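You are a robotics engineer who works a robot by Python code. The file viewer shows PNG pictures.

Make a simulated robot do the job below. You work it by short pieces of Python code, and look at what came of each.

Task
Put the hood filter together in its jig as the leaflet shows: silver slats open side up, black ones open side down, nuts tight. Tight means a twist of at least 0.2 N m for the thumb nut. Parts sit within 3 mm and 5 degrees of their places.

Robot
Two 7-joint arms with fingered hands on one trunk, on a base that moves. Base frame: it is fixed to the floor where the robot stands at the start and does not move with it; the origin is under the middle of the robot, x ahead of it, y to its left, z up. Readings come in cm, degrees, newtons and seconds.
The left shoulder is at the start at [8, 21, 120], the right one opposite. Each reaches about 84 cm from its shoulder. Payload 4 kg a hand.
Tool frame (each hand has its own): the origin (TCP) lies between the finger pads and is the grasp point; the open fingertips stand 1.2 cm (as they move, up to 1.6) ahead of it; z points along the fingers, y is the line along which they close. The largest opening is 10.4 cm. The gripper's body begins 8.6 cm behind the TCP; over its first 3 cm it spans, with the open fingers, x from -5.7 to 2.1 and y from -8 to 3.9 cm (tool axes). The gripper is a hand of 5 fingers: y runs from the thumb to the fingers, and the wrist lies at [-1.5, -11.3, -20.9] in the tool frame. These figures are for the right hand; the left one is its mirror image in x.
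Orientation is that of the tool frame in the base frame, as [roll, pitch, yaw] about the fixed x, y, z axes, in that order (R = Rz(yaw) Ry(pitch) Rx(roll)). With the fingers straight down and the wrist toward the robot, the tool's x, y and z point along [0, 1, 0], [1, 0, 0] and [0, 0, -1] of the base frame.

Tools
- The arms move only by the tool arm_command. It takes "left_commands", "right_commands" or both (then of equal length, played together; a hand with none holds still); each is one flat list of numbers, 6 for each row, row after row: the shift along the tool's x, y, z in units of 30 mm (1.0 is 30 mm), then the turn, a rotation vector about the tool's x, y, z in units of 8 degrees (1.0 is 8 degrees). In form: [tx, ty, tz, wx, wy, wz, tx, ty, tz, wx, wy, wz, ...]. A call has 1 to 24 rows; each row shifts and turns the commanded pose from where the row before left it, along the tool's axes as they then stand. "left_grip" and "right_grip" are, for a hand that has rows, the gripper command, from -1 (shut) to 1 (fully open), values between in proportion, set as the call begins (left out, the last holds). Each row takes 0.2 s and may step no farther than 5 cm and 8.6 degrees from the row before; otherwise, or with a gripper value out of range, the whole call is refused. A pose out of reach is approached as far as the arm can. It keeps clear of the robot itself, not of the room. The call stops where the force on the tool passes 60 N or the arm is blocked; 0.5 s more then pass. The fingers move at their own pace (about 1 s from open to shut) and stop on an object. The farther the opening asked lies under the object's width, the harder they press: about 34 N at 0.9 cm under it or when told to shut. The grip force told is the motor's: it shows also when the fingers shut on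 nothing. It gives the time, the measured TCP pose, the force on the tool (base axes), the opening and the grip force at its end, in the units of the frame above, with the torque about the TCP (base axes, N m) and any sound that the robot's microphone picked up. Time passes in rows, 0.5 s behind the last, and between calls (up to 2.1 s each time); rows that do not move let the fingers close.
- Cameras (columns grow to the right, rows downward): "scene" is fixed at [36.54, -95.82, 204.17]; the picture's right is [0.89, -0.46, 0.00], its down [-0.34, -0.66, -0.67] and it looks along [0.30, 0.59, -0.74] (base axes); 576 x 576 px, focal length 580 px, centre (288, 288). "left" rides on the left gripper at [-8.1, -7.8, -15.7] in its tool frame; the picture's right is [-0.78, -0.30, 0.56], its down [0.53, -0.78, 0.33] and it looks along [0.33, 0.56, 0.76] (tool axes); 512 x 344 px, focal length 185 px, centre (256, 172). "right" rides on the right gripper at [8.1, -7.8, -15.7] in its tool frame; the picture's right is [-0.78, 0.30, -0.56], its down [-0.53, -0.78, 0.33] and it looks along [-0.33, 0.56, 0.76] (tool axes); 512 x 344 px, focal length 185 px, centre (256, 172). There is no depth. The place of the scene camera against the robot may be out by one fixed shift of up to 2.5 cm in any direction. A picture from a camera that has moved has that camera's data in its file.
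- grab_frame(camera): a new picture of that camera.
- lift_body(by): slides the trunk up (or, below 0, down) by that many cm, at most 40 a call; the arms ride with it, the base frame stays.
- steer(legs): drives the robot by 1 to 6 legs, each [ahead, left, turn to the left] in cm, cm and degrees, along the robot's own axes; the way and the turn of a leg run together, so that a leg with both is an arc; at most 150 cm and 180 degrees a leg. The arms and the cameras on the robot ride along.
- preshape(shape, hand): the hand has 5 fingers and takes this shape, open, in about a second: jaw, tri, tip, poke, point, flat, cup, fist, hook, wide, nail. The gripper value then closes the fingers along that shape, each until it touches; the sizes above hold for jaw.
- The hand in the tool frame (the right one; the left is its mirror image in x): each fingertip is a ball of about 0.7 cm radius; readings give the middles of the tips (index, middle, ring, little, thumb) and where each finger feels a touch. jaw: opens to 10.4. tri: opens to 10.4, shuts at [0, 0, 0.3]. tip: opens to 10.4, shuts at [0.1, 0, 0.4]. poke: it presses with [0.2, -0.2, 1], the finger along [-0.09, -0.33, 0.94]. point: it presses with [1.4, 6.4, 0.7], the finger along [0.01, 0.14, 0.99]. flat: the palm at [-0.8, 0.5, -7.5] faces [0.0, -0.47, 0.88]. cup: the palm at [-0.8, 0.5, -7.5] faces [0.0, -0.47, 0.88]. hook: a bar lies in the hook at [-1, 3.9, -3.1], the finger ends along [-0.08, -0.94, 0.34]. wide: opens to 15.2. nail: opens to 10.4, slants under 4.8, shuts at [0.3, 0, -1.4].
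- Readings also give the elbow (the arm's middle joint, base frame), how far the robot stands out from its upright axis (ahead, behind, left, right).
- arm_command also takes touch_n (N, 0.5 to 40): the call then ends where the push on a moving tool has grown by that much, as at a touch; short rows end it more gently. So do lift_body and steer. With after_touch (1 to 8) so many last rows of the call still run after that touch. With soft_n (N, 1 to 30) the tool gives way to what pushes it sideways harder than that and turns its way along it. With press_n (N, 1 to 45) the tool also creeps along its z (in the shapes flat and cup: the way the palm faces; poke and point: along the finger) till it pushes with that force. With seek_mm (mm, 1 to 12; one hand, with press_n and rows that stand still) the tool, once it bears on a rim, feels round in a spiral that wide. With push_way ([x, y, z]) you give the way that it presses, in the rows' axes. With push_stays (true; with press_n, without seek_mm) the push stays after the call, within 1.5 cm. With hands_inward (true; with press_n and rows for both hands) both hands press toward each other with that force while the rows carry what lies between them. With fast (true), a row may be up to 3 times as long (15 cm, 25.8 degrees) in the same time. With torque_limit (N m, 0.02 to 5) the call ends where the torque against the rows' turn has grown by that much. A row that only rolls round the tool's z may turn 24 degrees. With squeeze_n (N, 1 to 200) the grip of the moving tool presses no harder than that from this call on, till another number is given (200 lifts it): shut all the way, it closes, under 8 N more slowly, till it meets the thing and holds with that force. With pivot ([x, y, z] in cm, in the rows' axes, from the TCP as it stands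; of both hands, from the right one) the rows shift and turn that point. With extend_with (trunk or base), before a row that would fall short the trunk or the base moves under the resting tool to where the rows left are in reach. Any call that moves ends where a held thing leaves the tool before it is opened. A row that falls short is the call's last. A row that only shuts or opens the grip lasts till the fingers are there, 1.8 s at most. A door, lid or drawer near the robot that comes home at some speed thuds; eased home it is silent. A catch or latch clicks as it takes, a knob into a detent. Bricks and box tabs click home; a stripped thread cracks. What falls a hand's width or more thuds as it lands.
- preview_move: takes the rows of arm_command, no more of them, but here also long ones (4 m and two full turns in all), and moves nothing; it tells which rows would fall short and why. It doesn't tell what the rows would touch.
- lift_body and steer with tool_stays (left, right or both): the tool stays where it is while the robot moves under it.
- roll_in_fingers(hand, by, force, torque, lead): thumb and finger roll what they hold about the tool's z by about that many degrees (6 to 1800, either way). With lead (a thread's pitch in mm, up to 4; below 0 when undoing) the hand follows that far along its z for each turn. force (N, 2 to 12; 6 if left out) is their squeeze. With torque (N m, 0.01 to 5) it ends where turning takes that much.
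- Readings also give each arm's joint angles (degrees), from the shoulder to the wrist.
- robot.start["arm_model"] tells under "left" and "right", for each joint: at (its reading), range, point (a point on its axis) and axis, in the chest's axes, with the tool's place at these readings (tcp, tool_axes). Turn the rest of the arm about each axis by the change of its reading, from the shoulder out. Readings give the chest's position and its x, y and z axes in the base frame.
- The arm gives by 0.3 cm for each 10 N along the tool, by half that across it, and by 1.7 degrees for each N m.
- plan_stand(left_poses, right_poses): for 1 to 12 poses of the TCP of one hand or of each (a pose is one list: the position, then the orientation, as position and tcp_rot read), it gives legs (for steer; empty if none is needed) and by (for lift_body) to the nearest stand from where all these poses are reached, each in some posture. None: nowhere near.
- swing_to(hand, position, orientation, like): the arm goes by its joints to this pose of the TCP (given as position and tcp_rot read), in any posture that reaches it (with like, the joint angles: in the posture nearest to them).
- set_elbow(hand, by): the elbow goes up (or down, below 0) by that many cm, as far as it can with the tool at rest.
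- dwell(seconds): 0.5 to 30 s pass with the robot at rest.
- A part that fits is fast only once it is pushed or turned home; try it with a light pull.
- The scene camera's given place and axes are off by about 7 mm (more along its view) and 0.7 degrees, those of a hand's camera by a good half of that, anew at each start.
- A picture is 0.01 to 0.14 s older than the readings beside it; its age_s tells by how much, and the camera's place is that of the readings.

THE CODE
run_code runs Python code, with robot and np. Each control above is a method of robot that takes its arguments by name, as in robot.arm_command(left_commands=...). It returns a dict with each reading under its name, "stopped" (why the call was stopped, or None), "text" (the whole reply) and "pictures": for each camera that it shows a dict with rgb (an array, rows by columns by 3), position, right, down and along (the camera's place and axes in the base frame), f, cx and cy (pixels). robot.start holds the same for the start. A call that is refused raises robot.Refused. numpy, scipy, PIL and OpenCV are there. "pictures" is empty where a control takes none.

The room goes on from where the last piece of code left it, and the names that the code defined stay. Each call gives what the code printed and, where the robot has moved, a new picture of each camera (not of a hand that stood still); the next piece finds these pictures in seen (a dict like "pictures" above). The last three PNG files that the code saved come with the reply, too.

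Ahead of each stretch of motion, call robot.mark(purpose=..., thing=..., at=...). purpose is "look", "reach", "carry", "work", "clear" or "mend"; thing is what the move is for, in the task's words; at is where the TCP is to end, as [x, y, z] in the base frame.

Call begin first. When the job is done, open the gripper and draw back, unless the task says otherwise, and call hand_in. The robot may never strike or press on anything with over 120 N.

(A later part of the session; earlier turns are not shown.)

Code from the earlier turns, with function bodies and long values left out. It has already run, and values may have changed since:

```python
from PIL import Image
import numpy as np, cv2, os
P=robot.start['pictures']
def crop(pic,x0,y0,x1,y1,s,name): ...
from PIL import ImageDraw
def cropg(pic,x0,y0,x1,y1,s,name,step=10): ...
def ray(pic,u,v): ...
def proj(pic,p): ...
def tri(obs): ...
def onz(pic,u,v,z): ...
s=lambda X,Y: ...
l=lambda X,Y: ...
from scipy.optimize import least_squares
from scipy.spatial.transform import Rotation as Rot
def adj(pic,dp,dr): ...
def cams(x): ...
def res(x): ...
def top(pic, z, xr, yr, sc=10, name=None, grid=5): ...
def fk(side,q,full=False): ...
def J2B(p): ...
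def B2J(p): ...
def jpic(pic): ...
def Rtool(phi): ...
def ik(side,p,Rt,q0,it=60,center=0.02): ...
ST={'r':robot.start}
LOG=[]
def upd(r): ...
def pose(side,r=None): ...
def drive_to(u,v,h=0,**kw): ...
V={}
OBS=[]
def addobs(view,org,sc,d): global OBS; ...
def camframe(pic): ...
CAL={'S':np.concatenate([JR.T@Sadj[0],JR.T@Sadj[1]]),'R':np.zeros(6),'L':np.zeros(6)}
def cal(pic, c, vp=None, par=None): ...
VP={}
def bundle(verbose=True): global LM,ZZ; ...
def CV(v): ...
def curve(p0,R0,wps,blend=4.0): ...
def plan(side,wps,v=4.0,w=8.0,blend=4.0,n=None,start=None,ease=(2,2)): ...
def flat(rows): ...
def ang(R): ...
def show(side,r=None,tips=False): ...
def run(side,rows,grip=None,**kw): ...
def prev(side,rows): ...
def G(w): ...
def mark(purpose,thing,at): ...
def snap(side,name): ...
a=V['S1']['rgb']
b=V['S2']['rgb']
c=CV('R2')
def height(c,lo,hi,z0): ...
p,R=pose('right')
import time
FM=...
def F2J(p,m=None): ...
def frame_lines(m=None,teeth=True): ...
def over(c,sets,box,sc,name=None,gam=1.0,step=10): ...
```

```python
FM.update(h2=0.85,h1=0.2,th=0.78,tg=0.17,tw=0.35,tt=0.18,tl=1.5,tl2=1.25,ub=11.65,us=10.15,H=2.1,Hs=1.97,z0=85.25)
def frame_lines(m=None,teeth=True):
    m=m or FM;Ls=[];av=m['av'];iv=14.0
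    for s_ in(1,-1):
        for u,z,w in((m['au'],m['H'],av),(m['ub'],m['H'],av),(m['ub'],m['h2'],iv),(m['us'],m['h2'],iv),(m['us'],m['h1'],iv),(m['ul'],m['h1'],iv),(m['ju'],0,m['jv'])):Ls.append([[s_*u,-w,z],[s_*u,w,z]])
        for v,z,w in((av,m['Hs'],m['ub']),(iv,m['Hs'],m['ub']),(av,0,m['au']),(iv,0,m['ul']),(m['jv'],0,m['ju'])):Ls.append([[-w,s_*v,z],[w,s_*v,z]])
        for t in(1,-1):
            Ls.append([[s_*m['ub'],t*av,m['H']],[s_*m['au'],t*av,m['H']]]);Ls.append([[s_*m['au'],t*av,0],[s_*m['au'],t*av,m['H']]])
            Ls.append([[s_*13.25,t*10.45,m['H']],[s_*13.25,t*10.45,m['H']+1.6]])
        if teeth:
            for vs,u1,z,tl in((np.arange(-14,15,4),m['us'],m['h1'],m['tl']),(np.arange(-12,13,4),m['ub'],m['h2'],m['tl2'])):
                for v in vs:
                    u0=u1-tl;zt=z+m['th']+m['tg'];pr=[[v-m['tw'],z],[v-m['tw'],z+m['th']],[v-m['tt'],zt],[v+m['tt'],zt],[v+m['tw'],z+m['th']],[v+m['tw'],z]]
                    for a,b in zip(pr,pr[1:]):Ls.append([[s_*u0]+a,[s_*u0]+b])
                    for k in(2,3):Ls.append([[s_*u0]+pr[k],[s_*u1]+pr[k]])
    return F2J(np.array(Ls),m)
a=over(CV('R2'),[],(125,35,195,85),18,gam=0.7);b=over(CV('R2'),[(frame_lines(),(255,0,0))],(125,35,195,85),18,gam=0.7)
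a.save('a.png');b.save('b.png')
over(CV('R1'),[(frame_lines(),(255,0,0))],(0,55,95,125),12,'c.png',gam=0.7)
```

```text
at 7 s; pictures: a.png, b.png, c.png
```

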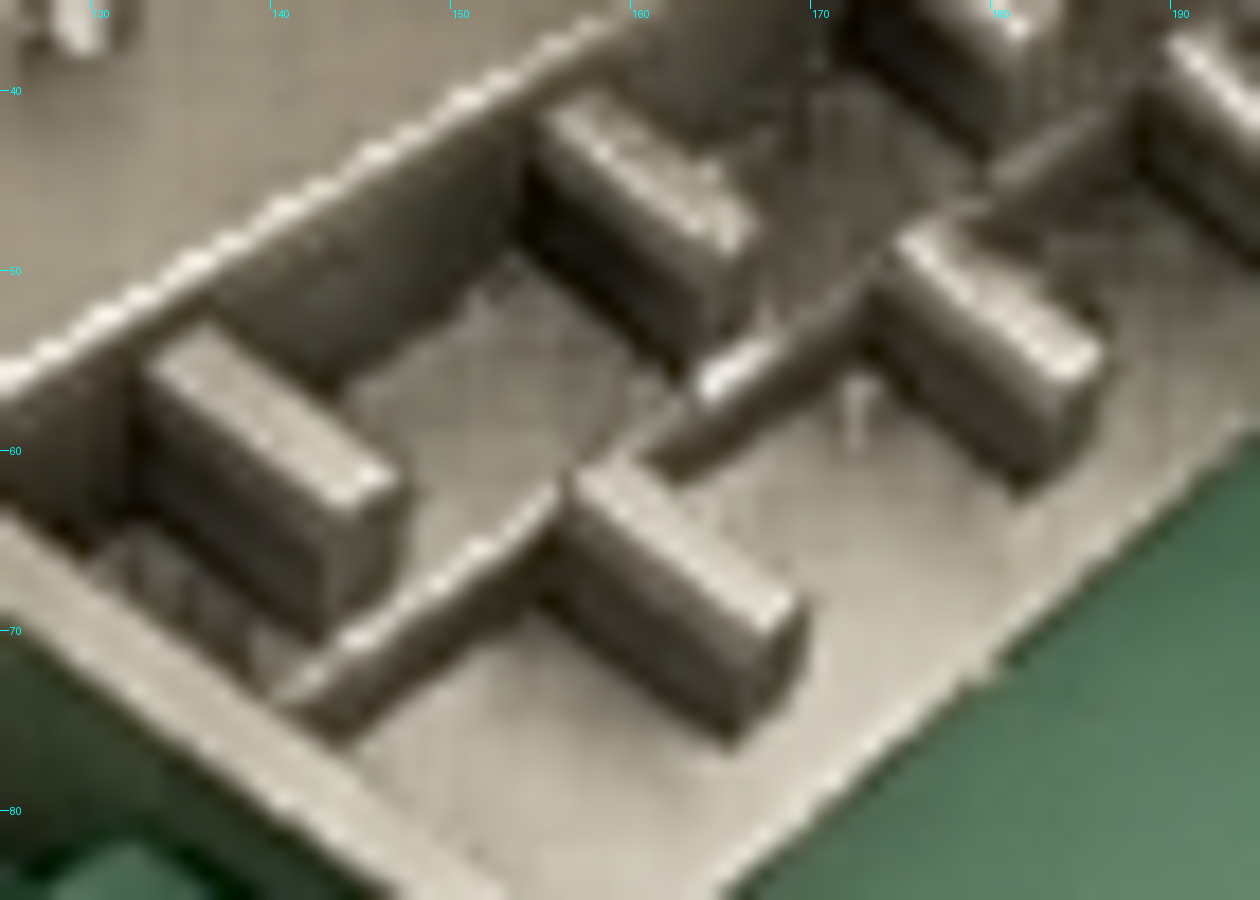

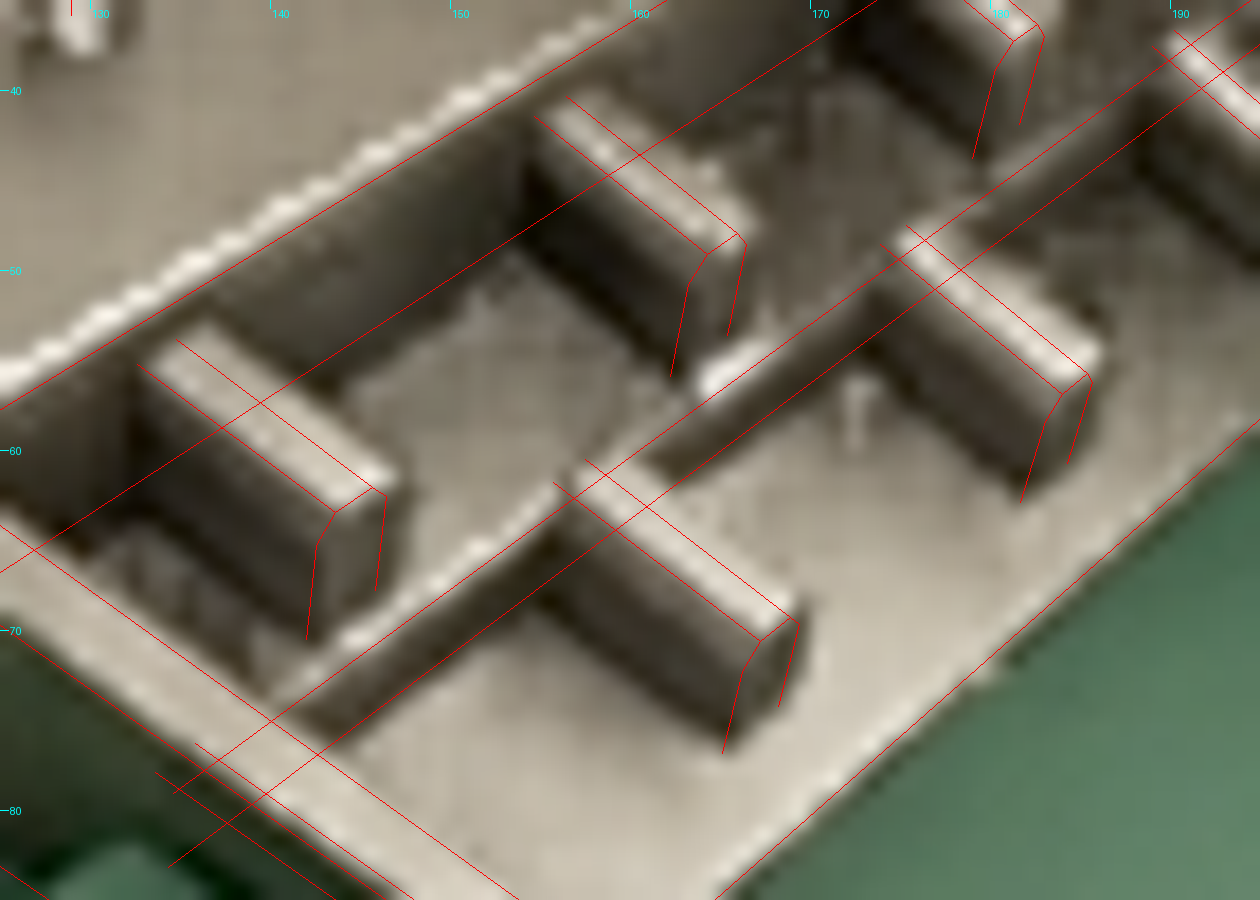

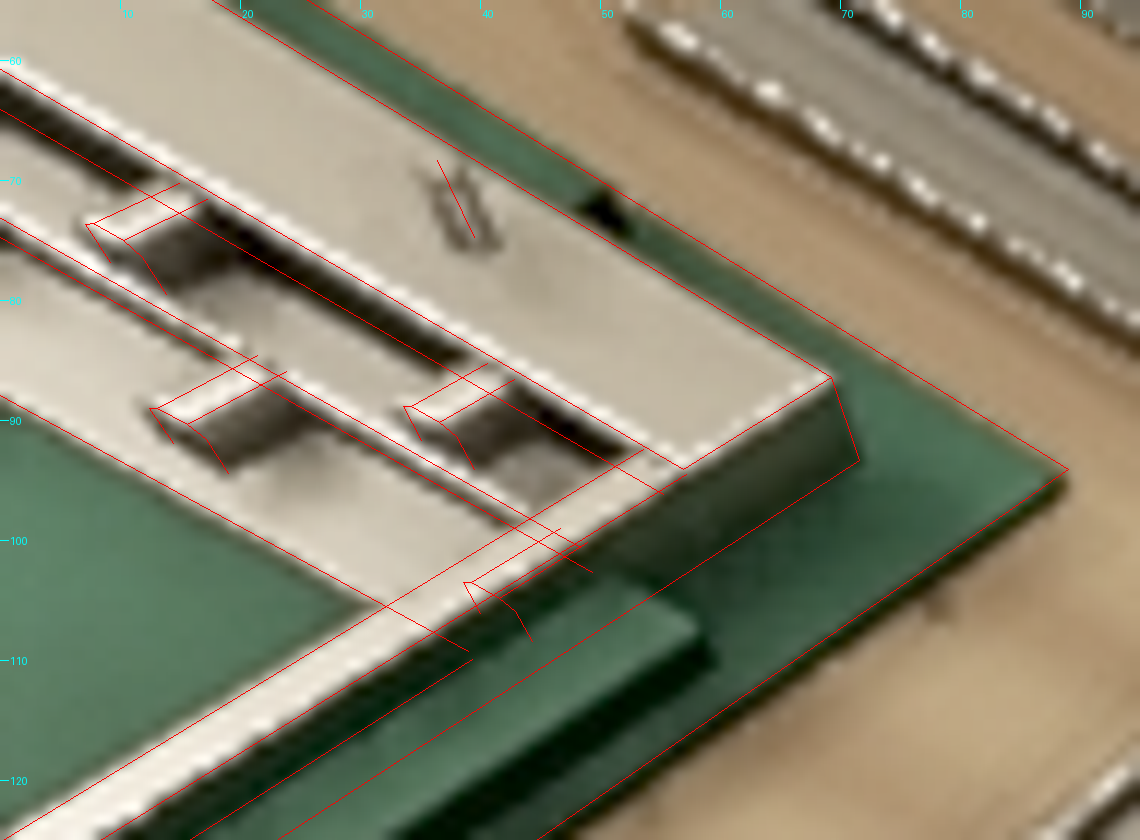

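```python
from scipy.ndimage import map_coordinates, gaussian_filter
def lum(c): return (c['rgb'].astype(float)/255)@[0.4,0.35,0.25]
def find_edges(c,E,rng=3.0,mask=None,thr=0.035,sp=2.5,img=None):
    # E: list of (A,B,inward dir,polarity(+1 bright inside,-1 dark inside,0 any)); returns matches
    I=lum(c) if img is None else img;H,W=I.shape;M=[];ts=np.arange(-rng-1,rng+1.01,0.25)
    for k,(A,B,n,pol) in enumerate(E):
        A=np.array(A);B=np.array(B);f=np.linspace(0,1,200);Pp=A+(B-A)*f[:,None]
        ok=(Pp-c['position'])@c['along']>2
        if ok.sum()<3:continue
        f=f[ok];Pp=Pp[ok];q=proj(c,Pp);ins=(q[:,0]>4)&(q[:,0]<W-4)&(q[:,1]>4)&(q[:,1]<H-4)
        if ins.sum()<3:continue
        f=f[ins];q=q[ins];d=q[-1]-q[0];Lp=np.linalg.norm(d)
        if Lp<2:continue
        d/=Lp;nn=np.array([-d[1],d[0]]);Pm=A+(B-A)*f[len(f)//2]
        if (proj(c,Pm+0.05*np.array(n))-proj(c,Pm))@nn<0:nn=-nn
        sd=(q-q[0])@d
        for s_ in np.arange(min(1.2,Lp/2),Lp-0.9,sp):
            ff=np.interp(s_,sd,f);q0=q[0]+d*s_
            if mask is not None and mask[int(q0[1]),int(q0[0])]:continue
            pr=0
            for o in(-1,-.5,0,.5,1):
                pq=q0+d*o+ts[:,None]*nn;pr=pr+map_coordinates(I,[pq[:,1]-.5,pq[:,0]-.5],order=1,mode='nearest')/5
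            g=(pr[4:]-pr[:-4]);tt=ts[2:-2];g=g*pol if pol else np.abs(g)
            g2=g*np.exp(-(tt/(1.3*rng))**2/2);i=int(np.argmax(g2))
            while 0<i<len(g)-1 and g[i+1]>g[i]:i+=1
            while 0<i<len(g)-1 and g[i-1]>g[i]:i-=1
            if g[i]<thr or i<2 or i>len(g)-3:continue
            a,b=max(0,i-3),min(len(g),i+4);w=np.maximum(g[a:b]-0.5*g[i],0);t=(w*tt[a:b]).sum()/w.sum()
            M.append((k,ff,q0+t*nn,nn,g[i]))
    return M
def eres(c,E,M):
    A=np.array([E[m[0]][0] for m in M]);B=np.array([E[m[0]][1] for m in M]);f=np.array([m[1] for m in M])[:,None]
    return ((proj(c,A+(B-A)*f)-np.array([m[2] for m in M]))*np.array([m[3] for m in M])).sum(1)
def frame_edges(c,m=None,ledge=True,bars=True):
    m=m or FM;E=[];av=m['av'];cp=c['position']-[m['cu'],m['cv'],m['z0']]
    for s_ in(1,-1):
        if bars:
            E.append(([s_*m['au'],-av,m['H']],[s_*m['au'],av,m['H']],[-s_,0,0],1))
            E.append(([s_*m['ub'],-14,m['H']],[s_*m['ub'],14,m['H']],[s_,0,0],1))
            for t in(1,-1):E.append(([s_*m['ub'],t*av,m['H']],[s_*m['au'],t*av,m['H']],[0,-t,0],1))
        if ledge:E.append(([s_*m['ul'],-13,m['h1']],[s_*m['ul'],13,m['h1']],[s_,0,0],1))
        E.append(([-10.5,s_*av,m['Hs']],[10.5,s_*av,m['Hs']],[0,-s_,0],1));E.append(([-10.5,s_*14,m['Hs']],[10.5,s_*14,m['Hs']],[0,s_,0],1))
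        z=-m['jt'] if s_*cp[0]>m['ju'] else 0;E.append(([s_*m['ju'],-m['jv'],z],[s_*m['ju'],m['jv'],z],[-s_,0,0],-1))
        z=-m['jt'] if s_*cp[1]>m['jv'] else 0;E.append(([-m['ju'],s_*m['jv'],z],[m['ju'],s_*m['jv'],z],[0,-s_,0],-1))
    return [(F2J(a,m),F2J(b,m),n,p) for a,b,n,p in E]
def handmask(c,side):
    poly=np.array([(232,222),(243,168),(268,140),(300,128),(330,131),(365,153),(420,185),(450,210),(512,212),(512,344),(375,344),(345,300),(320,248),(272,270),(232,255)])
    if side=='L':poly=poly*[-1,1]+[512,0]
    mk=np.zeros(c['rgb'].shape[:2],'u1');cv2.fillPoly(mk,[poly.astype('i4')],1);return mk
def boxmask(c,corners,mk,grow=3):
    Pp=np.array(corners);Pp=Pp[(Pp-c['position'])@c['along']>1]
    if len(Pp)<3:return mk
    h=cv2.convexHull(np.clip(proj(c,Pp),-3000,3000).astype('f4')).astype('i4');m2=np.zeros_like(mk);cv2.fillPoly(m2,[h],1)
    return mk|cv2.dilate(m2,np.ones((2*grow+1,2*grow+1),'u1'))
def fit_view(name,occ=(),prior=(0.15,0.15),verbose=True,**kw):
    c0=cal(V[name],name[0]);x=np.zeros(6)
    for it,rng in enumerate((3.5,2.5,1.5,1.5)):
        c=adj(c0,x[:3],x[3:]);E=frame_edges(c,**kw);mk=handmask(c,name[0])
        for o in occ:mk=boxmask(c,o,mk)
        M=find_edges(c,E,rng,mk)
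        if len(M)<10:print('no frame edges');return c0
        def res(x):
            e=eres(adj(c0,x[:3],x[3:]),E,M);e=np.sign(e)*np.sqrt(np.log1p((e/0.5)**2))*0.5
            return np.concatenate([e/0.8,x[:3]/prior[0],x[3:]/prior[1]])
        so=least_squares(res,x);x=so.x
    VP[name]=x;c=adj(c0,x[:3],x[3:]);e=eres(c,E,M);V[name]['M']=M
    if verbose:print(name,'view corr',x,'sd',np.sqrt(np.diag(np.linalg.inv(so.jac.T@so.jac)))[:3],'n',len(M),'mad %.2f'%np.median(np.abs(e)))
    if verbose>1:
        ks=np.array([m[0] for m in M])
        for k in sorted(set(ks)):print('  ',k,E[k][0],E[k][1],(ks==k).sum(),'%.2f'%np.median(e[ks==k]))
    return c
ZT=84.87
DIM={'silver':(20.0,3.0,1.15),'black':(23.0,3.0,1.2)}
def slat_pose(u,v,psi,z=None): return np.array([u,v,ZT if z is None else z]),Rot.from_euler('z',psi,degrees=True).as_matrix()
def slat_corners(kind,T):
    L,W,H=DIM[kind];return np.array([[a*L/2,b*W/2,h*H] for a in(-1,1) for b in(-1,1) for h in(0,1)])@T[1].T+T[0]
def slat_lines(kind,T):
    L,W,H=DIM[kind];Ls=[];zc=0 if kind=='silver' else H
    for b in(-1,1):
        for z in(0,H):Ls.append([[-L/2,b*W/2,z],[L/2,b*W/2,z]])
        Ls.append([[b*L/2,-W/2,zc],[b*L/2,W/2,zc]])
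        for a in(-1,1):Ls.append([[a*L/2,b*W/2,0],[a*L/2,b*W/2,H]])
    return np.array(Ls)@T[1].T+T[0]
def slat_edges(kind,T,cp):
    L,W,H=DIM[kind];q=T[1].T@(cp-T[0]);E=[]
    for b in(-1,1):
        if kind=='silver':
            E.append(([-L/2,b*W/2,H],[L/2,b*W/2,H],[0,-b,0],1))
            z=0.0 if b*q[0]>L/2 else 0.12
            E.append(([b*L/2,-W/2+.3,z],[b*L/2,W/2-.3,z],[-b,0,0],0))
        else:
            z=0 if b*q[1]>W/2 else H
            E.append(([-L/2,b*W/2,z],[L/2,b*W/2,z],[0,-b,0],-1))
            z=H-0.12 if b*q[0]>L/2 else H
            E.append(([b*L/2,-W/2+.2,z],[b*L/2,W/2-.2,z],[-b,0,0],-1))
    return [(T[1]@a+T[0],T[1]@b+T[0],T[1]@n,p) for a,b,n,p in E]
def moveT(T,x): return T[0]+T[1]@x[:3],T[1]@Rot.from_rotvec(np.radians(x[3:])).as_matrix()
def fit_part(c,side,kind,T0,sig=(1,1,.01,.05,.02,3),rngs=(5,3,2,1.5),edges=None,verbose=True,thr=0.035,mask=None):
    edges=edges or slat_edges;x=np.zeros(6);mk=handmask(c,side) if side in 'LR' else None
    if mask is not None:mk=mask
    for rng in rngs:
        M=find_edges(c,edges(kind,moveT(T0,x),c['position']),rng,mk,thr,sp=1.5)
        if len(M)<5:print('no edges');return T0
        sc=max(0.5,rng/3)
        def res(x):
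            e=eres(c,edges(kind,moveT(T0,x),c['position']),M);e=np.sign(e)*np.sqrt(np.log1p((e/sc)**2))*sc
            return np.concatenate([e/0.8,x/np.array(sig)])
        so=least_squares(res,x,x_scale=np.array(sig));x=so.x
    T=moveT(T0,x);e=eres(c,edges(kind,T,c['position']),M);ks=np.array([m[0] for m in M])
    if verbose:print(kind,'at',T[0],'rpy',Rot.from_matrix(T[1]).as_euler('xyz',degrees=True),'d',x,'edges',[(int(k),int((ks==k).sum()),round(float(np.median(e[ks==k])),2),round(float(np.std(e[ks==k])),2)) for k in sorted(set(ks))])
    return T
for n in('R2','L1','R1'):fit_view(n,verbose=2)
c=CV('R2');T4=fit_part(c,'R','silver',slat_pose(0.4,-20.5,0))
T7=fit_part(c,'R','silver',slat_pose(-12.5,-31,88.5))
over(c,[(slat_lines('silver',T4),(255,0,0)),(slat_lines('silver',T7),(255,0,0))],(20,85,290,245),5,'a.png')
```

```text
R2 view corr [ 0.02  0.08 -0.18  0.03  0.13  0.02] sd [0.06 0.02 0.04] n 535 mad 0.27
   0 [ 14.   -14.53  87.35] [14.   14.67 87.35] 16 -0.14
   1 [ 11.22 -13.93  87.35] [11.22 14.07 87.35] 19 0.43
   2 [11.22 14.67 87.35] [14.   14.67 87.35] 4 -0.28
   4 [  7.57 -12.93  85.45] [ 7.57 13.07 85.45] 26 -0.03
   5 [-10.93  14.67  87.22] [10.07 14.67 87.22] 40 0.50
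   6 [-10.93  14.07  87.22] [10.07 14.07 87.22] 41 0.13
   7 [ 16.   -16.43  85.25] [16.   16.57 85.25] 9 1.33
   8 [-16.86  16.57  85.25] [16.   16.57 85.25] 12 -0.82
   9 [-14.86 -14.53  87.35] [-14.86  14.67  87.35] 34 -0.13
   10 [-12.08 -13.93  87.35] [-12.08  14.07  87.35] 43 0.01
   12 [-12.08 -14.53  87.35] [-14.86 -14.53  87.35] 14 -0.25
   13 [ -8.43 -12.93  85.45] [-8.43 13.07 85.45] 41 -0.14
   14 [-10.93 -14.53  87.22] [ 10.07 -14.53  87.22] 60 -0.27
   15 [-10.93 -13.93  87.22] [ 10.07 -13.93  87.22] 60 0.32
   16 [-16.86 -16.43  85.25] [-16.86  16.57  85.25] 26 -0.12
   17 [-16.86 -16.43  84.9 ] [ 16.   -16.43  84.9 ] 90 0.63
L1 view corr [-0.04 -0.   -0.06 -0.07  0.07  0.03] sd [0.08 0.06 0.05] n 587 mad 0.15
   0 [ 14.   -14.53  87.35] [14.   14.67 87.35] 67 -0.08
   1 [ 11.22 -13.93  87.35] [11.22 14.07 87.35] 67 0.12
   2 [11.22 14.67 87.35] [14.   14.67 87.35] 4 -0.30
   3 [ 11.22 -14.53  87.35] [ 14.   -14.53  87.35] 6 -0.29
   4 [  7.57 -12.93  85.45] [ 7.57 13.07 85.45] 63 -0.10
   5 [-10.93  14.67  87.22] [10.07 14.67 87.22] 46 -0.11
   6 [-10.93  14.07  87.22] [10.07 14.07 87.22] 46 -0.03
   7 [ 16.   -16.43  85.25] [16.   16.57 85.25] 70 0.54
   8 [-16.86  16.57  84.9 ] [16.   16.57 84.9 ] 70 -0.02
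   9 [-14.86 -14.53  87.35] [-14.86  14.67  87.35] 26 -0.21
   10 [-12.08 -13.93  87.35] [-12.08  14.07  87.35] 31 -0.26
   11 [-12.08  14.67  87.35] [-14.86  14.67  87.35] 9 0.09
   13 [ -8.43 -12.93  85.45] [-8.43 13.07 85.45] 37 0.19
   14 [-10.93 -14.53  87.22] [ 10.07 -14.53  87.22] 2 0.62
   15 [-10.93 -13.93  87.22] [ 10.07 -13.93  87.22] 3 -0.91
   16 [-16.86 -16.43  85.25] [-16.86  16.57  85.25] 28 0.15
   17 [-16.86 -16.43  85.25] [ 16.   -16.43  85.25] 12 -0.12
R1 view corr [ 0.08  0.05 -0.12 -0.02 -0.01  0.09] sd [0.11 0.11 0.13] n 193 mad 0.35
   0 [ 14.   -14.53  87.35] [14.   14.67 87.35] 30 -0.02
   1 [ 11.22 -13.93  87.35] [11.22 14.07 87.35] 22 0.31
   3 [ 11.22 -14.53  87.35] [ 14.   -14.53  87.35] 5 0.01
   4 [  7.57 -12.93  85.45] [ 7.57 13.07 85.45] 13 -0.04
   7 [ 16.   -16.43  85.25] [16.   16.57 85.25] 40 0.49
   14 [-10.93 -14.53  87.22] [ 10.07 -14.53  87.22] 22 -0.54
   15 [-10.93 -13.93  87.22] [ 10.07 -13.93  87.22] 20 0.53
   17 [-16.86 -16.43  84.9 ] [ 16.   -16.43  84.9 ] 41 0.38
silver at [  0.58 -20.44  84.87] rpy [-0.01 -0.    0.17] d [ 0.18  0.06 -0.   -0.01 -0.    0.17] edges [(0, 111, -0.09, 0.31), (1, 16, -0.0, 0.13), (2, 99, -0.11, 0.09)]
silver at [-12.72 -30.9   84.87] rpy [-0.01  0.   88.13] d [ 0.09  0.22 -0.   -0.01  0.   -0.37] edges [(0, 59, -0.04, 0.12), (2, 21, -1.56, 0.09), (3, 12, -0.05, 0.39)]
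at 7 s; pictures: a.png
```

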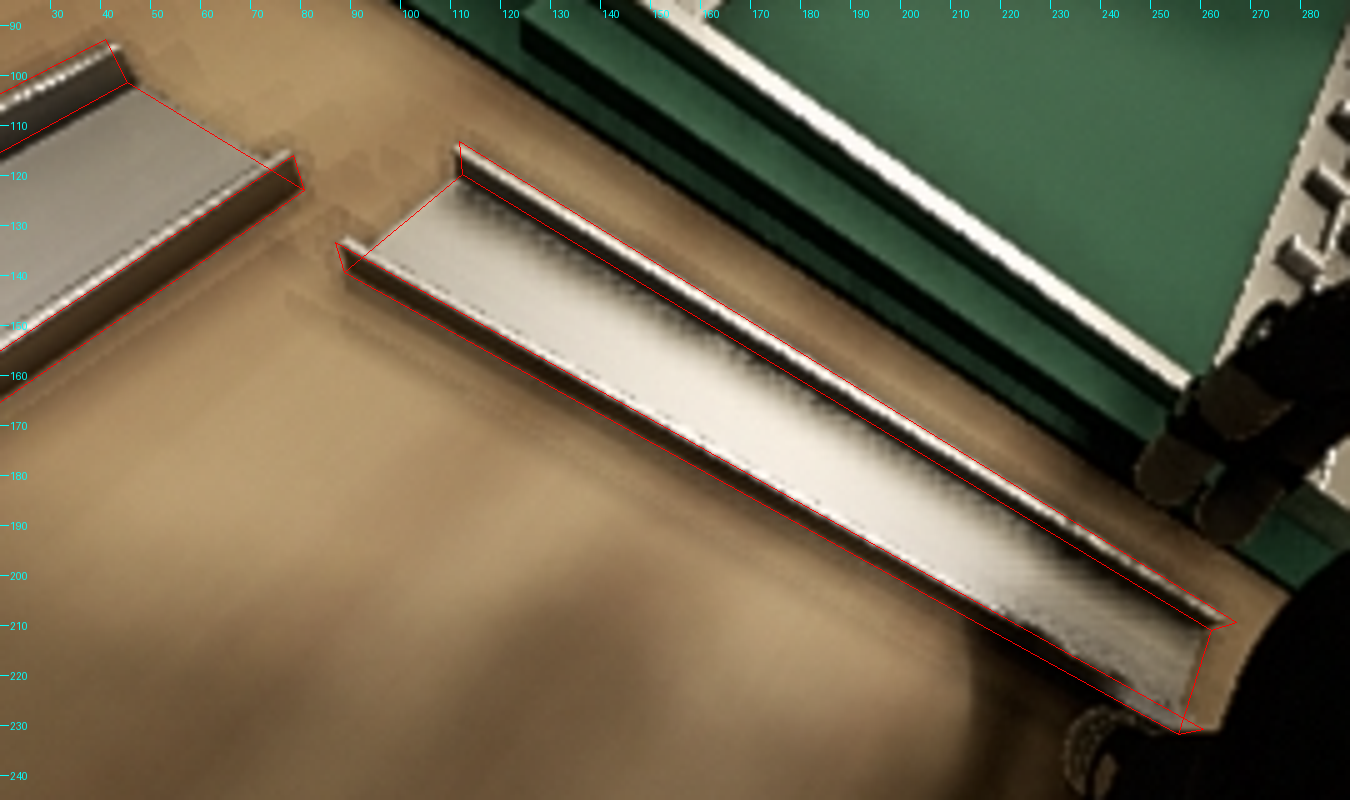

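```python
MOUNT={}
for sd,k in(('right','R'),('left','L')):
    p,R=pose(sd,robot.start);c=jpic(P[sd]);MOUNT[k]=(R.T@(c['position']-p),R.T@camframe(c));print(MOUNT[k])
def vpose(name):
    # tool pose that goes with a picture, with that picture's own correction
    k=name[0];c=jpic(V[name]);R=camframe(c)@np.linalg.inv(MOUNT[k][1]);R=Rot.from_matrix(R).as_matrix();p=c['position']-R@MOUNT[k][0]
    if name in VP:
        cp=cal(V[name],k)['position'];dR=Rot.from_rotvec(np.radians(VP[name][3:])).as_matrix();p=cp+VP[name][:3]+dR@(p-cp);R=dR@R
    return p,R
DIM['silver']=(19.9,3.0,1.12)
p,R=vpose('R2');print(p,ang(R))
mark('reach','silver slat',[0.5,-20.45,86.1])
r=run('right',plan('right',[([0.5,-20.45,88.5],Rtool(90.2)),([0.5,-20.45,86.8],Rtool(90.2))],v=2.5,start=(p,R),blend=2))
show('right')
snap('right','R3');c=fit_view('R3');T4=fit_part(c,'R','silver',T4);p,R=vpose('R3');print(p,ang(R))
over(c,[(slat_lines('silver',T4),(255,0,0)),(frame_lines(),(0,0,255))],(60,20,340,270),5,'a.png')
```

```text
(array([  8.16,  -7.84, -15.61]), array([[-0.77, -0.54, -0.34],
       [ 0.3 , -0.78,  0.56],
       [-0.56,  0.33,  0.76]]))
(array([ -8.12,  -7.86, -15.89]), array([[-0.78,  0.54,  0.34],
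       [-0.3 , -0.78,  0.55],
       [ 0.56,  0.33,  0.76]]))
[  6.44 -21.49  90.59] [90.28 -0.26  0.32]
right t 9.3 p [  0.46 -20.86  86.99] phi,tilt [90.22  0.   -0.2 ] F [ 0.27  0.65 -0.4 ] T [ 0.01  0.02 -0.03] w 4.39 gf 0.1 stop: None
   q [49.6, 54.7, -66.8, 75.1, 85.0, -88.9, -73.7] elbow [-26.32 -40.77 102.05] chest [-47.93  -0.07 120.05]
    {"right joints allow a turn about the tool's z of": [150.0, -110.0]}
R3 view corr [-0.06  0.19 -0.17  0.04 -0.02  0.06] sd [0.05 0.02 0.05] n 477 mad 0.38
silver at [  0.25 -20.39  84.87] rpy [-0.02 -0.    0.08] d [-0.33  0.06 -0.   -0.01 -0.   -0.1 ] edges [(0, 68, -0.12, 0.16), (1, 16, 0.05, 0.5), (2, 57, -0.18, 0.06)]
[  0.54 -20.65  86.97] [90.15  0.11 -0.1 ]
at 9 s; pictures: scene, right, a.png
```

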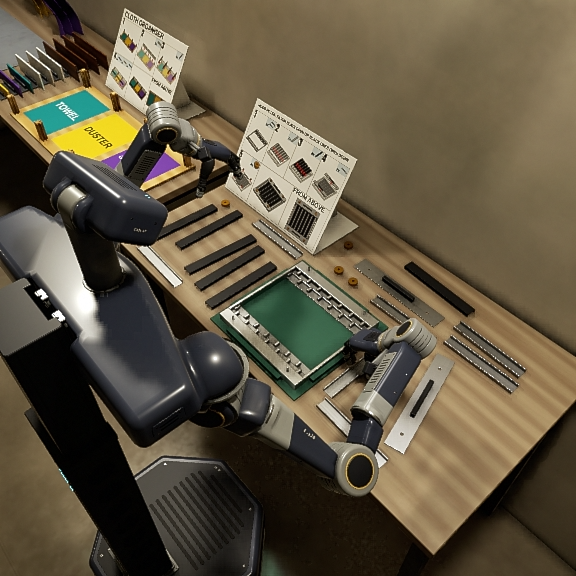

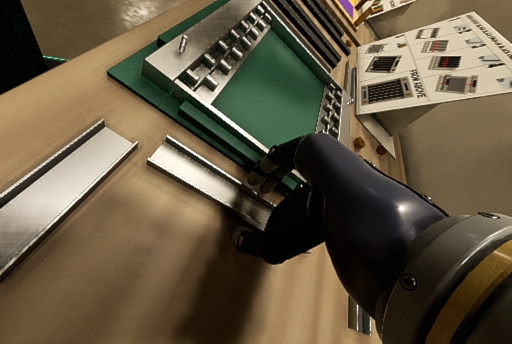

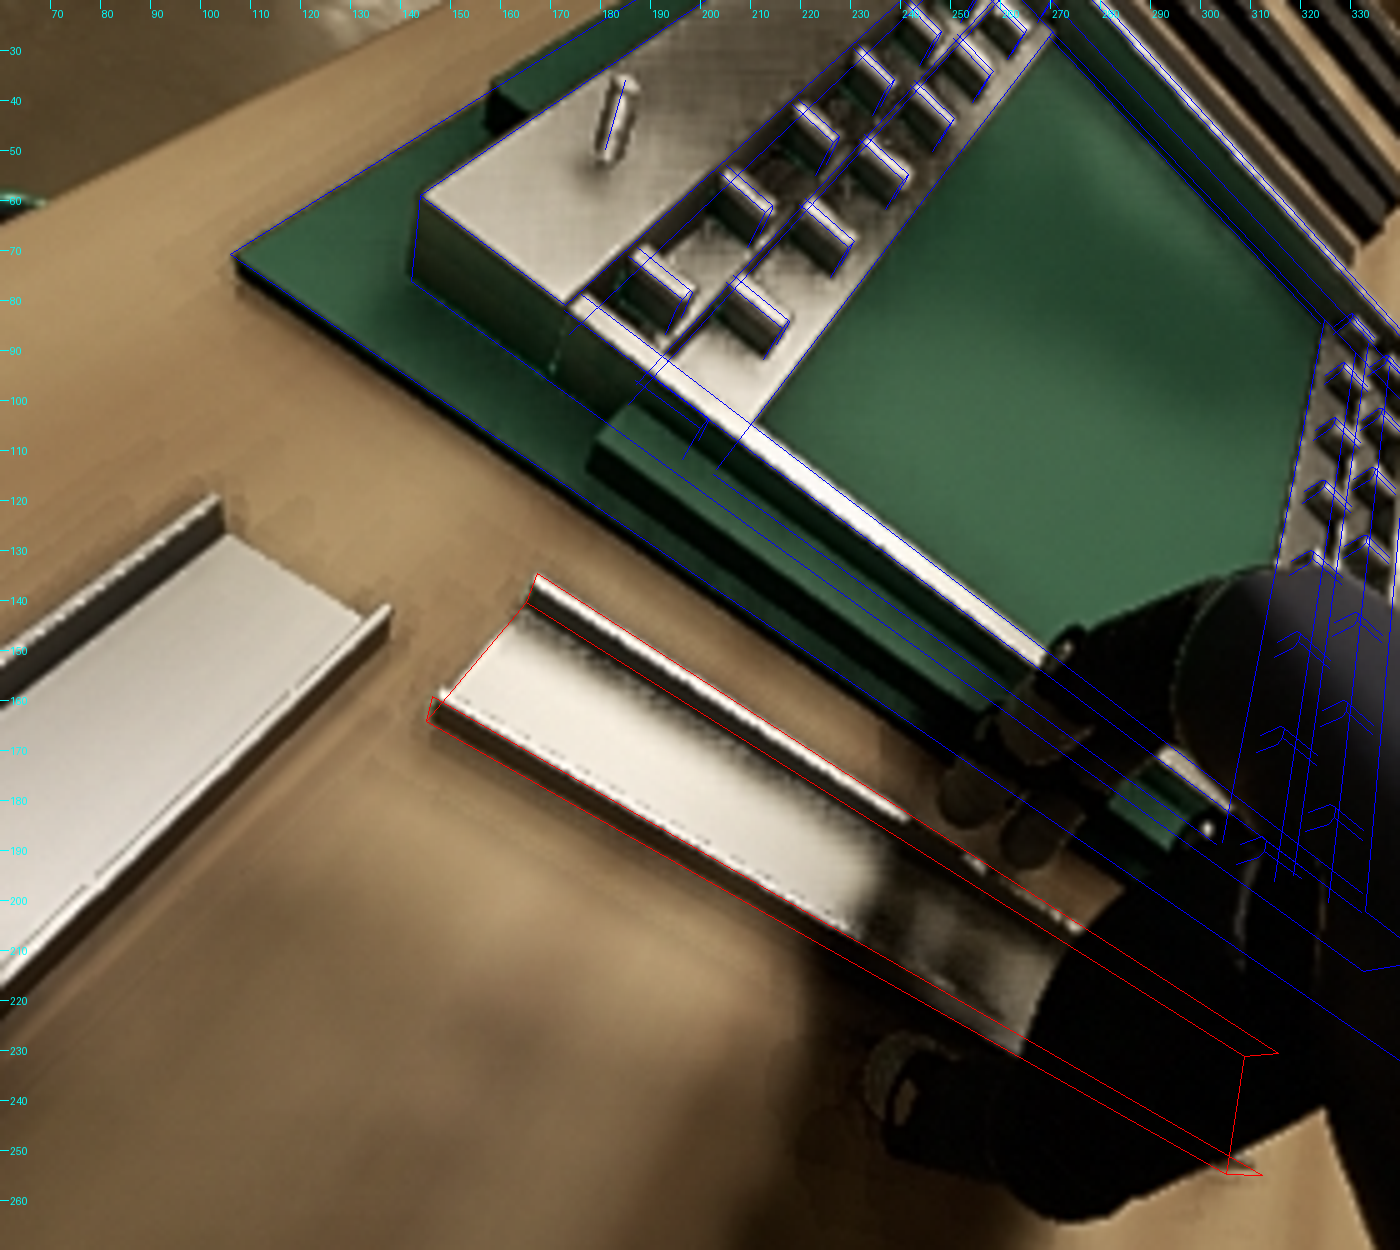

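```python
snap('left','tmp');print(B2J(V['tmp']['position']),B2J(V['L1']['position']))
for k,sg in(('R',1),('L',-1)):
    Cs=[]
    for n,sd,rr in(((('R0','right',robot.start),('R1','right',LOG[0]),('R2','right',LOG[2]),('R3','right',LOG[3])) if k=='R' else (('L0','left',robot.start),('L1','left',LOG[0])))):
        p,R=pose(sd,rr);c=jpic(V[n]);print(n,R.T@(c['position']-p),Rot.from_matrix(R.T@camframe(c)).as_rotvec(degrees=True))
FM.update(iv=14.0,jcu=0,jcv=0)
def frame_edges(c,m=None,ledge=True,bars=True):
    m=m or FM;E=[];av=m['av'];cp=c['position']-[m['cu'],m['cv'],m['z0']];iv=m['iv'];a,b=m['jcu'],m['jcv']
    for s_ in(1,-1):
        if bars:
            E.append(([s_*m['au'],-av,m['H']],[s_*m['au'],av,m['H']],[-s_,0,0],1))
            E.append(([s_*m['ub'],-14,m['H']],[s_*m['ub'],14,m['H']],[s_,0,0],1))
            for t in(1,-1):E.append(([s_*m['ub'],t*av,m['H']],[s_*m['au'],t*av,m['H']],[0,-t,0],1))
        if ledge:E.append(([s_*m['ul'],-13,m['h1']],[s_*m['ul'],13,m['h1']],[s_,0,0],1))
        E.append(([-10.5,s_*av,m['Hs']],[10.5,s_*av,m['Hs']],[0,-s_,0],1));E.append(([-10.5,s_*iv,m['Hs']],[10.5,s_*iv,m['Hs']],[0,s_,0],1))
        z=-m['jt'] if s_*cp[0]>m['ju'] else 0;E.append(([s_*m['ju']+a,-m['jv'],z],[s_*m['ju']+a,m['jv'],z],[-s_,0,0],-1))
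        z=-m['jt'] if s_*cp[1]>m['jv'] else 0;E.append(([-m['ju'],s_*m['jv']+b,z],[m['ju'],s_*m['jv']+b,z],[0,-s_,0],-1))
    Q=F2J(np.array([[e[0],e[1]] for e in E]),m)
    return [(q[0],q[1],e[2],e[3]) for q,e in zip(Q,E)]
def gbundle(views,keys=('cu','cv','yaw','z0','au','av','H','Hs','ub','ul','h1','iv','ju','jv','jt','jcu','jcv'),vs=(0.06,0.06),kw={}):
    sg={'cu':2,'cv':2,'yaw':2,'z0':2}
    F0=dict(FM);nk=len(keys);hv=[v for v in views if v[0]!='S']
    ns=sorted({o[1] for o in OBS if o[1][0] in 'tn' and sum(q[1]==o[1] for q in OBS)>1});ob=[o for o in OBS if o[1] in ns and o[0] in views]
    x0=np.concatenate([[FM[k] for k in keys],CAL['S'],CAL['R'],CAL['L'],[0],np.concatenate([VP.get(v,np.zeros(6)) for v in hv]),np.concatenate([LM[n] for n in ns])])
    k1=nk+19;k2=k1+6*len(hv)
    def un(x):
        m=dict(FM);m.update(zip(keys,x[:nk]));par={'S':x[nk:nk+6],'R':x[nk+6:nk+12],'L':x[nk+12:nk+18]}
        return m,{v:cal(V[v],v[0],None if v[0]=='S' else x[k1+6*hv.index(v):k1+6*hv.index(v)+6],par[v[0]]) for v in views}
    x=x0
    for rng in(2,1.3):
        m,cs=un(x);Ms={}
        for v in views:
            mk=handmask(cs[v],v[0]) if v[0]!='S' else np.zeros((576,576),'u1')
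            for o in V[v].get('occ',()):mk=boxmask(cs[v],o,mk)
            Ms[v]=find_edges(cs[v],frame_edges(cs[v],m,**V[v].get('kw',{})),rng,mk,sp=4)
        def res(x,raw=False):
            m,cs=un(x);o=[];rr={}
            for v in views:
                E=frame_edges(cs[v],m,**V[v].get('kw',{}));e=eres(cs[v],E,Ms[v])-x[nk+18]*np.array([E[q[0]][3] for q in Ms[v]]);rr[v]=e
                o.append(np.sign(e)*np.sqrt(np.log1p((e/0.4)**2))*0.4/0.6)
            if raw:return rr
            Pn=x[k2:].reshape(-1,3)
            o.append(np.concatenate([(proj(cs[q[0]],Pn[ns.index(q[1])])-q[2:])/0.5 for q in ob]))
            o+=[[(x[i]-F0[k])/sg.get(k,0.15) for i,k in enumerate(keys)],x[nk:nk+3]/1.5,x[nk+3:nk+6]/0.5,x[nk+6:nk+18]/0.25,[x[nk+18]/0.3],(x[k1:k2].reshape(-1,6)/np.repeat(vs,3)).ravel()]
            return np.concatenate(o)
        so=least_squares(res,x,max_nfev=15);x=so.x
    m,cs=un(x);FM.update(m);CAL['S'],CAL['R'],CAL['L']=x[nk:nk+6].copy(),x[nk+6:nk+12].copy(),x[nk+12:nk+18].copy()
    for i,v in enumerate(hv):VP[v]=x[k1+6*i:k1+6*i+6].copy()
    for i,n in enumerate(ns):LM[n]=x[k2+3*i:k2+3*i+3].copy()
    sd=np.sqrt(np.diag(np.linalg.inv(so.jac.T@so.jac)))
    print({k:(round(float(FM[k]),2),round(float(sd[i]),2)) for i,k in enumerate(keys)},'bias',x[nk+18]);print(CAL,sd[nk+6:nk+18]);rr=res(x,True)
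    for v in views:print(v,VP.get(v),len(rr[v]),'%.2f'%np.median(np.abs(rr[v])))
    print({n:LM[n] for n in ns})
t0=time.time();gbundle(['S0','R0','L0','L1','R1','R2','R3']);print(time.time()-t0)
```

```text
[-10.06  19.84 130.62] [ -9.85  19.7  130.61]
R0 [  8.16  -7.84 -15.61] [-38.74  38.45 143.45]
R1 [  8.18  -7.85 -15.7 ] [-38.41  38.57 143.53]
R2 [  8.18  -7.73 -15.66] [-38.72  38.48 143.64]
R3 [  8.01  -7.79 -15.8 ] [-38.6   38.28 143.65]
L0 [ -8.12  -7.86 -15.89] [ -38.64  -38.26 -143.61]
L1 [ -8.06  -7.82 -15.51] [ -38.56  -38.43 -143.55]
{'cu': (-0.46, 0.06), 'cv': (0.07, 0.06), 'yaw': (-0.09, 0.1), 'z0': (85.33, 0.19), 'au': (14.42, 0.03), 'av': (14.59, 0.03), 'H': (2.15, 0.03), 'Hs': (2.11, 0.03), 'ub': (11.7, 0.02), 'ul': (8.0, 0.02), 'h1': (0.4, 0.03), 'iv': (14.04, 0.03), 'ju': (16.56, 0.03), 'jv': (16.56, 0.03), 'jt': (0.44, 0.06), 'jcu': (0.09, 0.01), 'jcv': (0.01, 0.01)} bias 0.14746528381714918
{'S': array([ 1.39,  1.87, -0.73,  0.04, -0.31,  0.3 ]), 'R': array([ 0.18,  0.17,  0.62,  0.07, -0.61, -0.06]), 'L': array([-0.14, -0.11, -0.44,  0.11,  0.05,  0.11])} [0.12 0.09 0.14 0.08 0.07 0.08 0.14 0.12 0.16 0.1  0.11 0.1 ]
S0 None 341 0.12
R0 [-0.01  0.01  0.03  0.03 -0.03 -0.01] 266 0.12
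L0 [ 0.04 -0.01  0.01 -0.01 -0.03  0.01] 253 0.12
L1 [-0.05 -0.    0.02  0.01  0.03 -0.02] 372 0.11
R1 [ 0.   -0.02 -0.02 -0.02  0.    0.01] 123 0.08
R2 [ 0.01 -0.03 -0.03 -0.02  0.01 -0.01] 336 0.10
R3 [-0.    0.05 -0.01 -0.02 -0.01  0.03] 288 0.13
{'n1': array([20.45,  6.35, 86.18]), 'n2': array([20.24,  0.62, 86.15]), 't1FL': array([30.17,  5.11, 84.75]), 't1FR': array([ 30.83, -23.46,  83.63]), 't1NL': array([25.43,  5.19, 84.7 ]), 't1NR': array([ 23.8 , -24.5 ,  86.64]), 't1hL': array([27.58,  1.08, 85.27]), 't1hR': array([ 30.39, -18.32,  81.6 ]), 't2FL': array([ 19.09, -29.93,  85.1 ]), 't2FR': array([ 20.25, -34.47,  85.11]), 't2NL': array([ -9.04, -37.39,  85.15]), 't2NR': array([ -7.74, -42.14,  85.23]), 't2hF': array([ 15.35, -33.3 ,  85.95]), 't2hN': array([ -4.49, -38.63,  85.44])}
25.157583475112915
at 9 s; pictures: none, as the robot has not moved
```

```python
for k,sg in(('R',1),('L',-1)):
    MOUNT[k]=(np.array([8.12*sg,-7.81,-15.7]),Rot.from_rotvec([-38.6,38.42*sg,143.57*sg],degrees=True).as_matrix())
ZT=84.9
FM.update(h2=0.95,th=0.75,tg=0.17,us=10.15)
for n in('R2','R3'):
    c=CV(n);T4=fit_part(c,'R','silver',slat_pose(0.4,-20.4,0),thr=0.02);p,R=vpose(n);print(p,ang(R))
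a=over(CV('R2'),[(slat_lines('silver',T4),(255,0,0))],(75,105,125,150),12);b=over(CV('R2'),[(slat_lines('silver',T4),(255,0,0))],(230,195,280,240),12)
c_=over(CV('R3'),[(slat_lines('silver',T4),(255,0,0))],(135,125,185,170),12);d=over(CV('R3'),[(frame_lines(),(255,0,0))],(180,55,230,100),12,gam=.7)
def tile(ims,nc,name):
    w=max(i.width for i in ims);h=max(i.height for i in ims);o=Image.new('RGB',(w*nc,h*((len(ims)+nc-1)//nc)))
    for k,i in enumerate(ims):o.paste(i,(w*(k%nc),h*(k//nc)))
    o.save(name)
tile([a,b,c_,d],2,'a.png')
```

```text
silver at [  0.46 -20.39  84.9 ] rpy [ 0.   -0.    0.36] d [ 0.06  0.01  0.    0.   -0.    0.36] edges [(0, 111, 0.05, 0.31), (1, 15, 0.02, 0.1), (2, 99, 0.03, 0.08)]
[  6.45 -21.63  90.68] [90.3  -0.25  0.08]
silver at [  0.23 -20.36  84.9 ] rpy [0.   0.   0.16] d [-0.17  0.04  0.    0.    0.    0.16] edges [(0, 67, 0.03, 0.07), (1, 15, 0.04, 0.53), (2, 57, 0.03, 0.06)]
[  0.58 -20.82  87.07] [90.18  0.12 -0.21]
at 9 s; pictures: a.png
```

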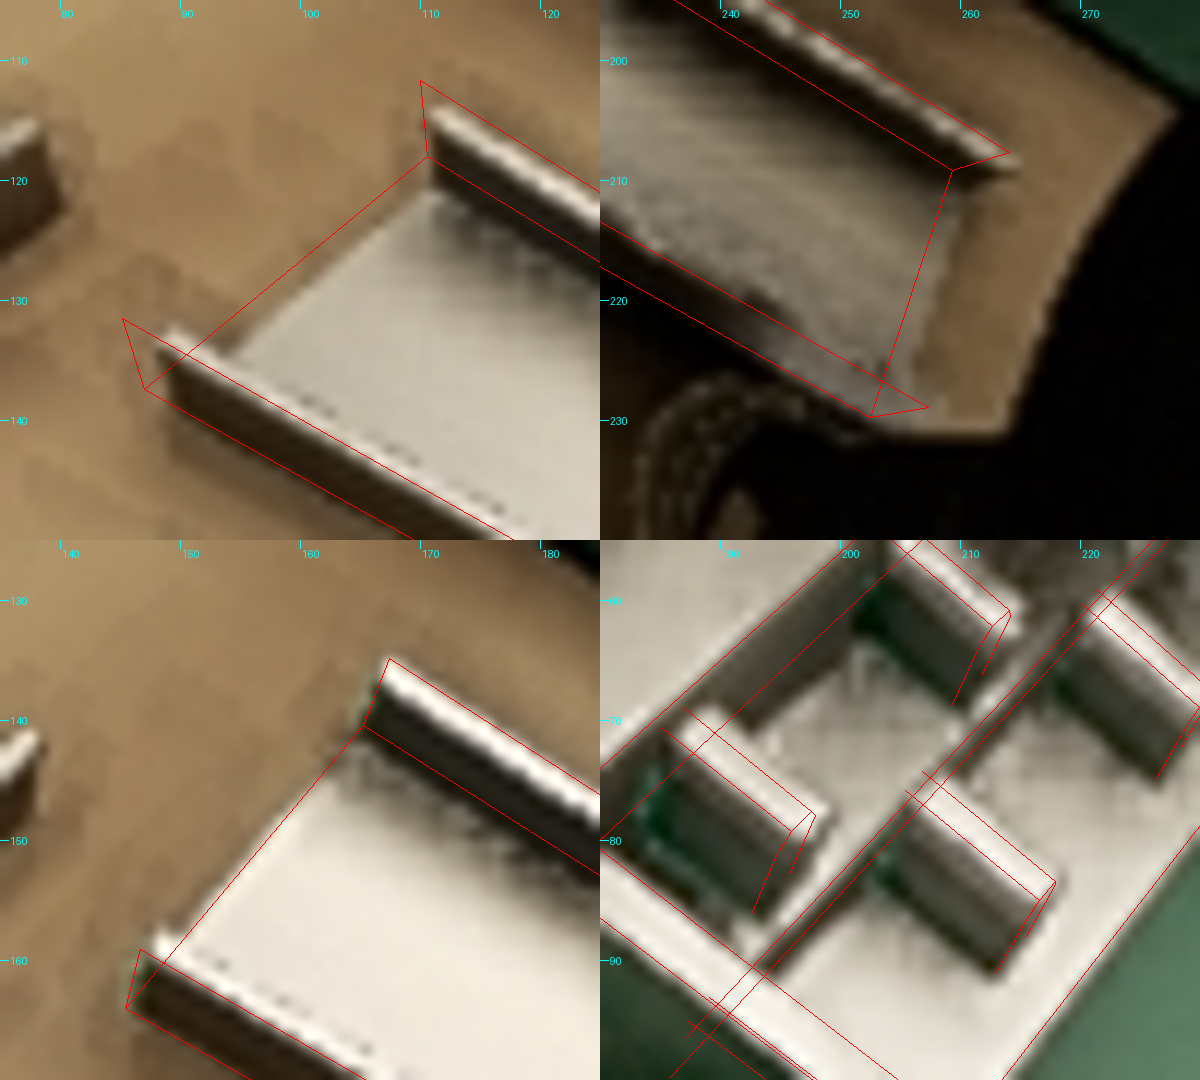

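```python
p,R=vpose('R3')
rows=plan('right',[([0.25,-20.33,86.5],Rtool(90.2)),([0.25,-20.33,85.6],Rtool(90.2))],v=0.3,start=(p,R),blend=0.3,ease=(0,0))
print(len(rows))
r=run('right',rows,touch_n=2.5);show('right',tips=True)
snap('right','R4');c=fit_view('R4',prior=(.06,.06));p,R=vpose('R4');print(p,ang(R));T4=fit_part(c,'R','silver',T4)
```

```text
6
right t 10.6 p [  0.26 -20.33  86.82] phi,tilt [90.22 -0.1  -0.2 ] F [-0.95 -0.47  1.2 ] T [ 0.04  0.01 -0.02] w 4.42 gf 0.1 stop: stopped in row 4 (right hand): the force on the tool changed by as much as was asked; the commanded pose now lies on the row's line, as far along as the tool got
   q [49.8, 53.8, -67.0, 76.0, 84.4, -88.7, -73.2] elbow [-26.72 -40.64 101.54] chest [-47.94  -0.07 120.05]
   tips [[0.88, 2.89, 0.36], [-0.9, 2.9, 0.51], [-2.58, -0.73, -5.49], [-3.63, -0.74, -6.21], [0.0, -3.03, 0.28]]
    {'right_touch': [None, [-0.93, 4.47, -0.02], None, None, None], "right joints allow a turn about the tool's z of": [150.0, -110.0], 'stopped in row 4 (right hand)': "the force on the tool changed by as much as was asked; the commanded pose now lies on the row's line, as far along as the tool got"}
R4 view corr [-0.   -0.01 -0.07 -0.08 -0.01 -0.01] sd [0.03 0.02 0.03] n 466 mad 0.24
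[  0.25 -20.43  86.83] [90.16  0.06 -0.22]
silver at [  0.24 -20.35  84.9 ] rpy [0.   0.   0.25] d [0.01 0.   0.   0.   0.   0.09] edges [(0, 71, 0.03, 0.18), (1, 16, 0.05, 0.41), (2, 56, 0.02, 0.06)]
at 11 s; pictures: scene, right
```

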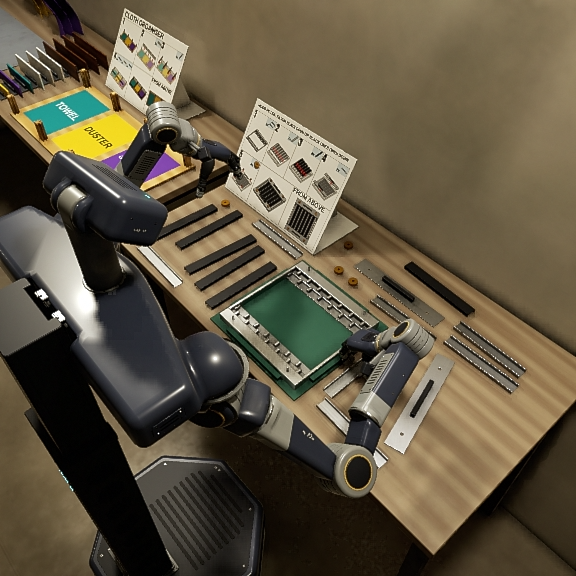

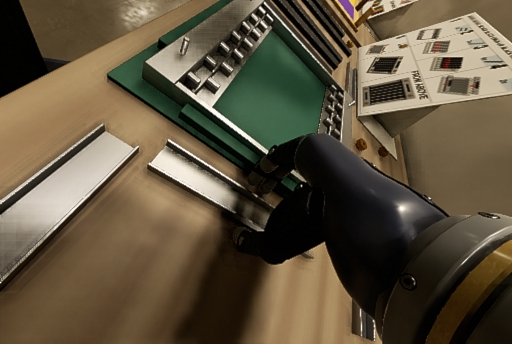

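```python
rows=plan('right',[([0.25,-20.62,86.8],Rtool(90.2)),([0.25,-20.62,85.6],Rtool(90.2))],v=0.2,start=(p,R),blend=0.1,ease=(0,0))
r=run('right',rows,grip=G(3.7),touch_n=2.5);show('right',tips=True)
snap('right','R4');c=fit_view('R4',prior=(.06,.06));p,R=vpose('R4');print(p,ang(R));T4=fit_part(c,'R','silver',T4)
over(c,[(slat_lines('silver',T4),(255,0,0))],(200,140,310,260),8,'a.png',gam=0.55)
```

```text
right t 11.7 p [  0.22 -20.6   86.74] phi,tilt [90.32 -0.    0.3 ] F [ 0.62 -0.78 -0.4 ] T [-0.02 -0.   -0.04] w 3.81 gf 0.1 stop: stopped in row 3 (right hand): the force on the tool changed by as much as was asked; the commanded pose now lies on the row's line, as far along as the tool got
   q [49.5, 54.0, -66.9, 75.2, 84.6, -89.0, -73.3] elbow [-26.55 -40.41 101.76] chest [-47.9   -0.09 120.04]
   tips [[0.93, 2.83, 0.52], [-0.93, 2.63, 0.32], [-2.56, -0.74, -5.59], [-3.63, -0.74, -6.21], [-0.01, -3.15, 0.24]]
    {"right joints allow a turn about the tool's z of": [150.0, -110.0], 'stopped in row 3 (right hand)': "the force on the tool changed by as much as was asked; the commanded pose now lies on the row's line, as far along as the tool got"}
R4 view corr [-0.04 -0.06 -0.01 -0.08  0.03 -0.02] sd [0.03 0.02 0.03] n 464 mad 0.24
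[  0.29 -20.53  86.68] [90.16  0.01  0.26]
silver at [  0.22 -20.36  84.9 ] rpy [0.   0.   0.33] d [-0.02 -0.    0.   -0.   -0.    0.08] edges [(0, 70, 0.02, 0.11), (1, 15, 0.02, 0.44), (2, 56, 0.0, 0.05)]
at 12 s; pictures: scene, right, a.png
```

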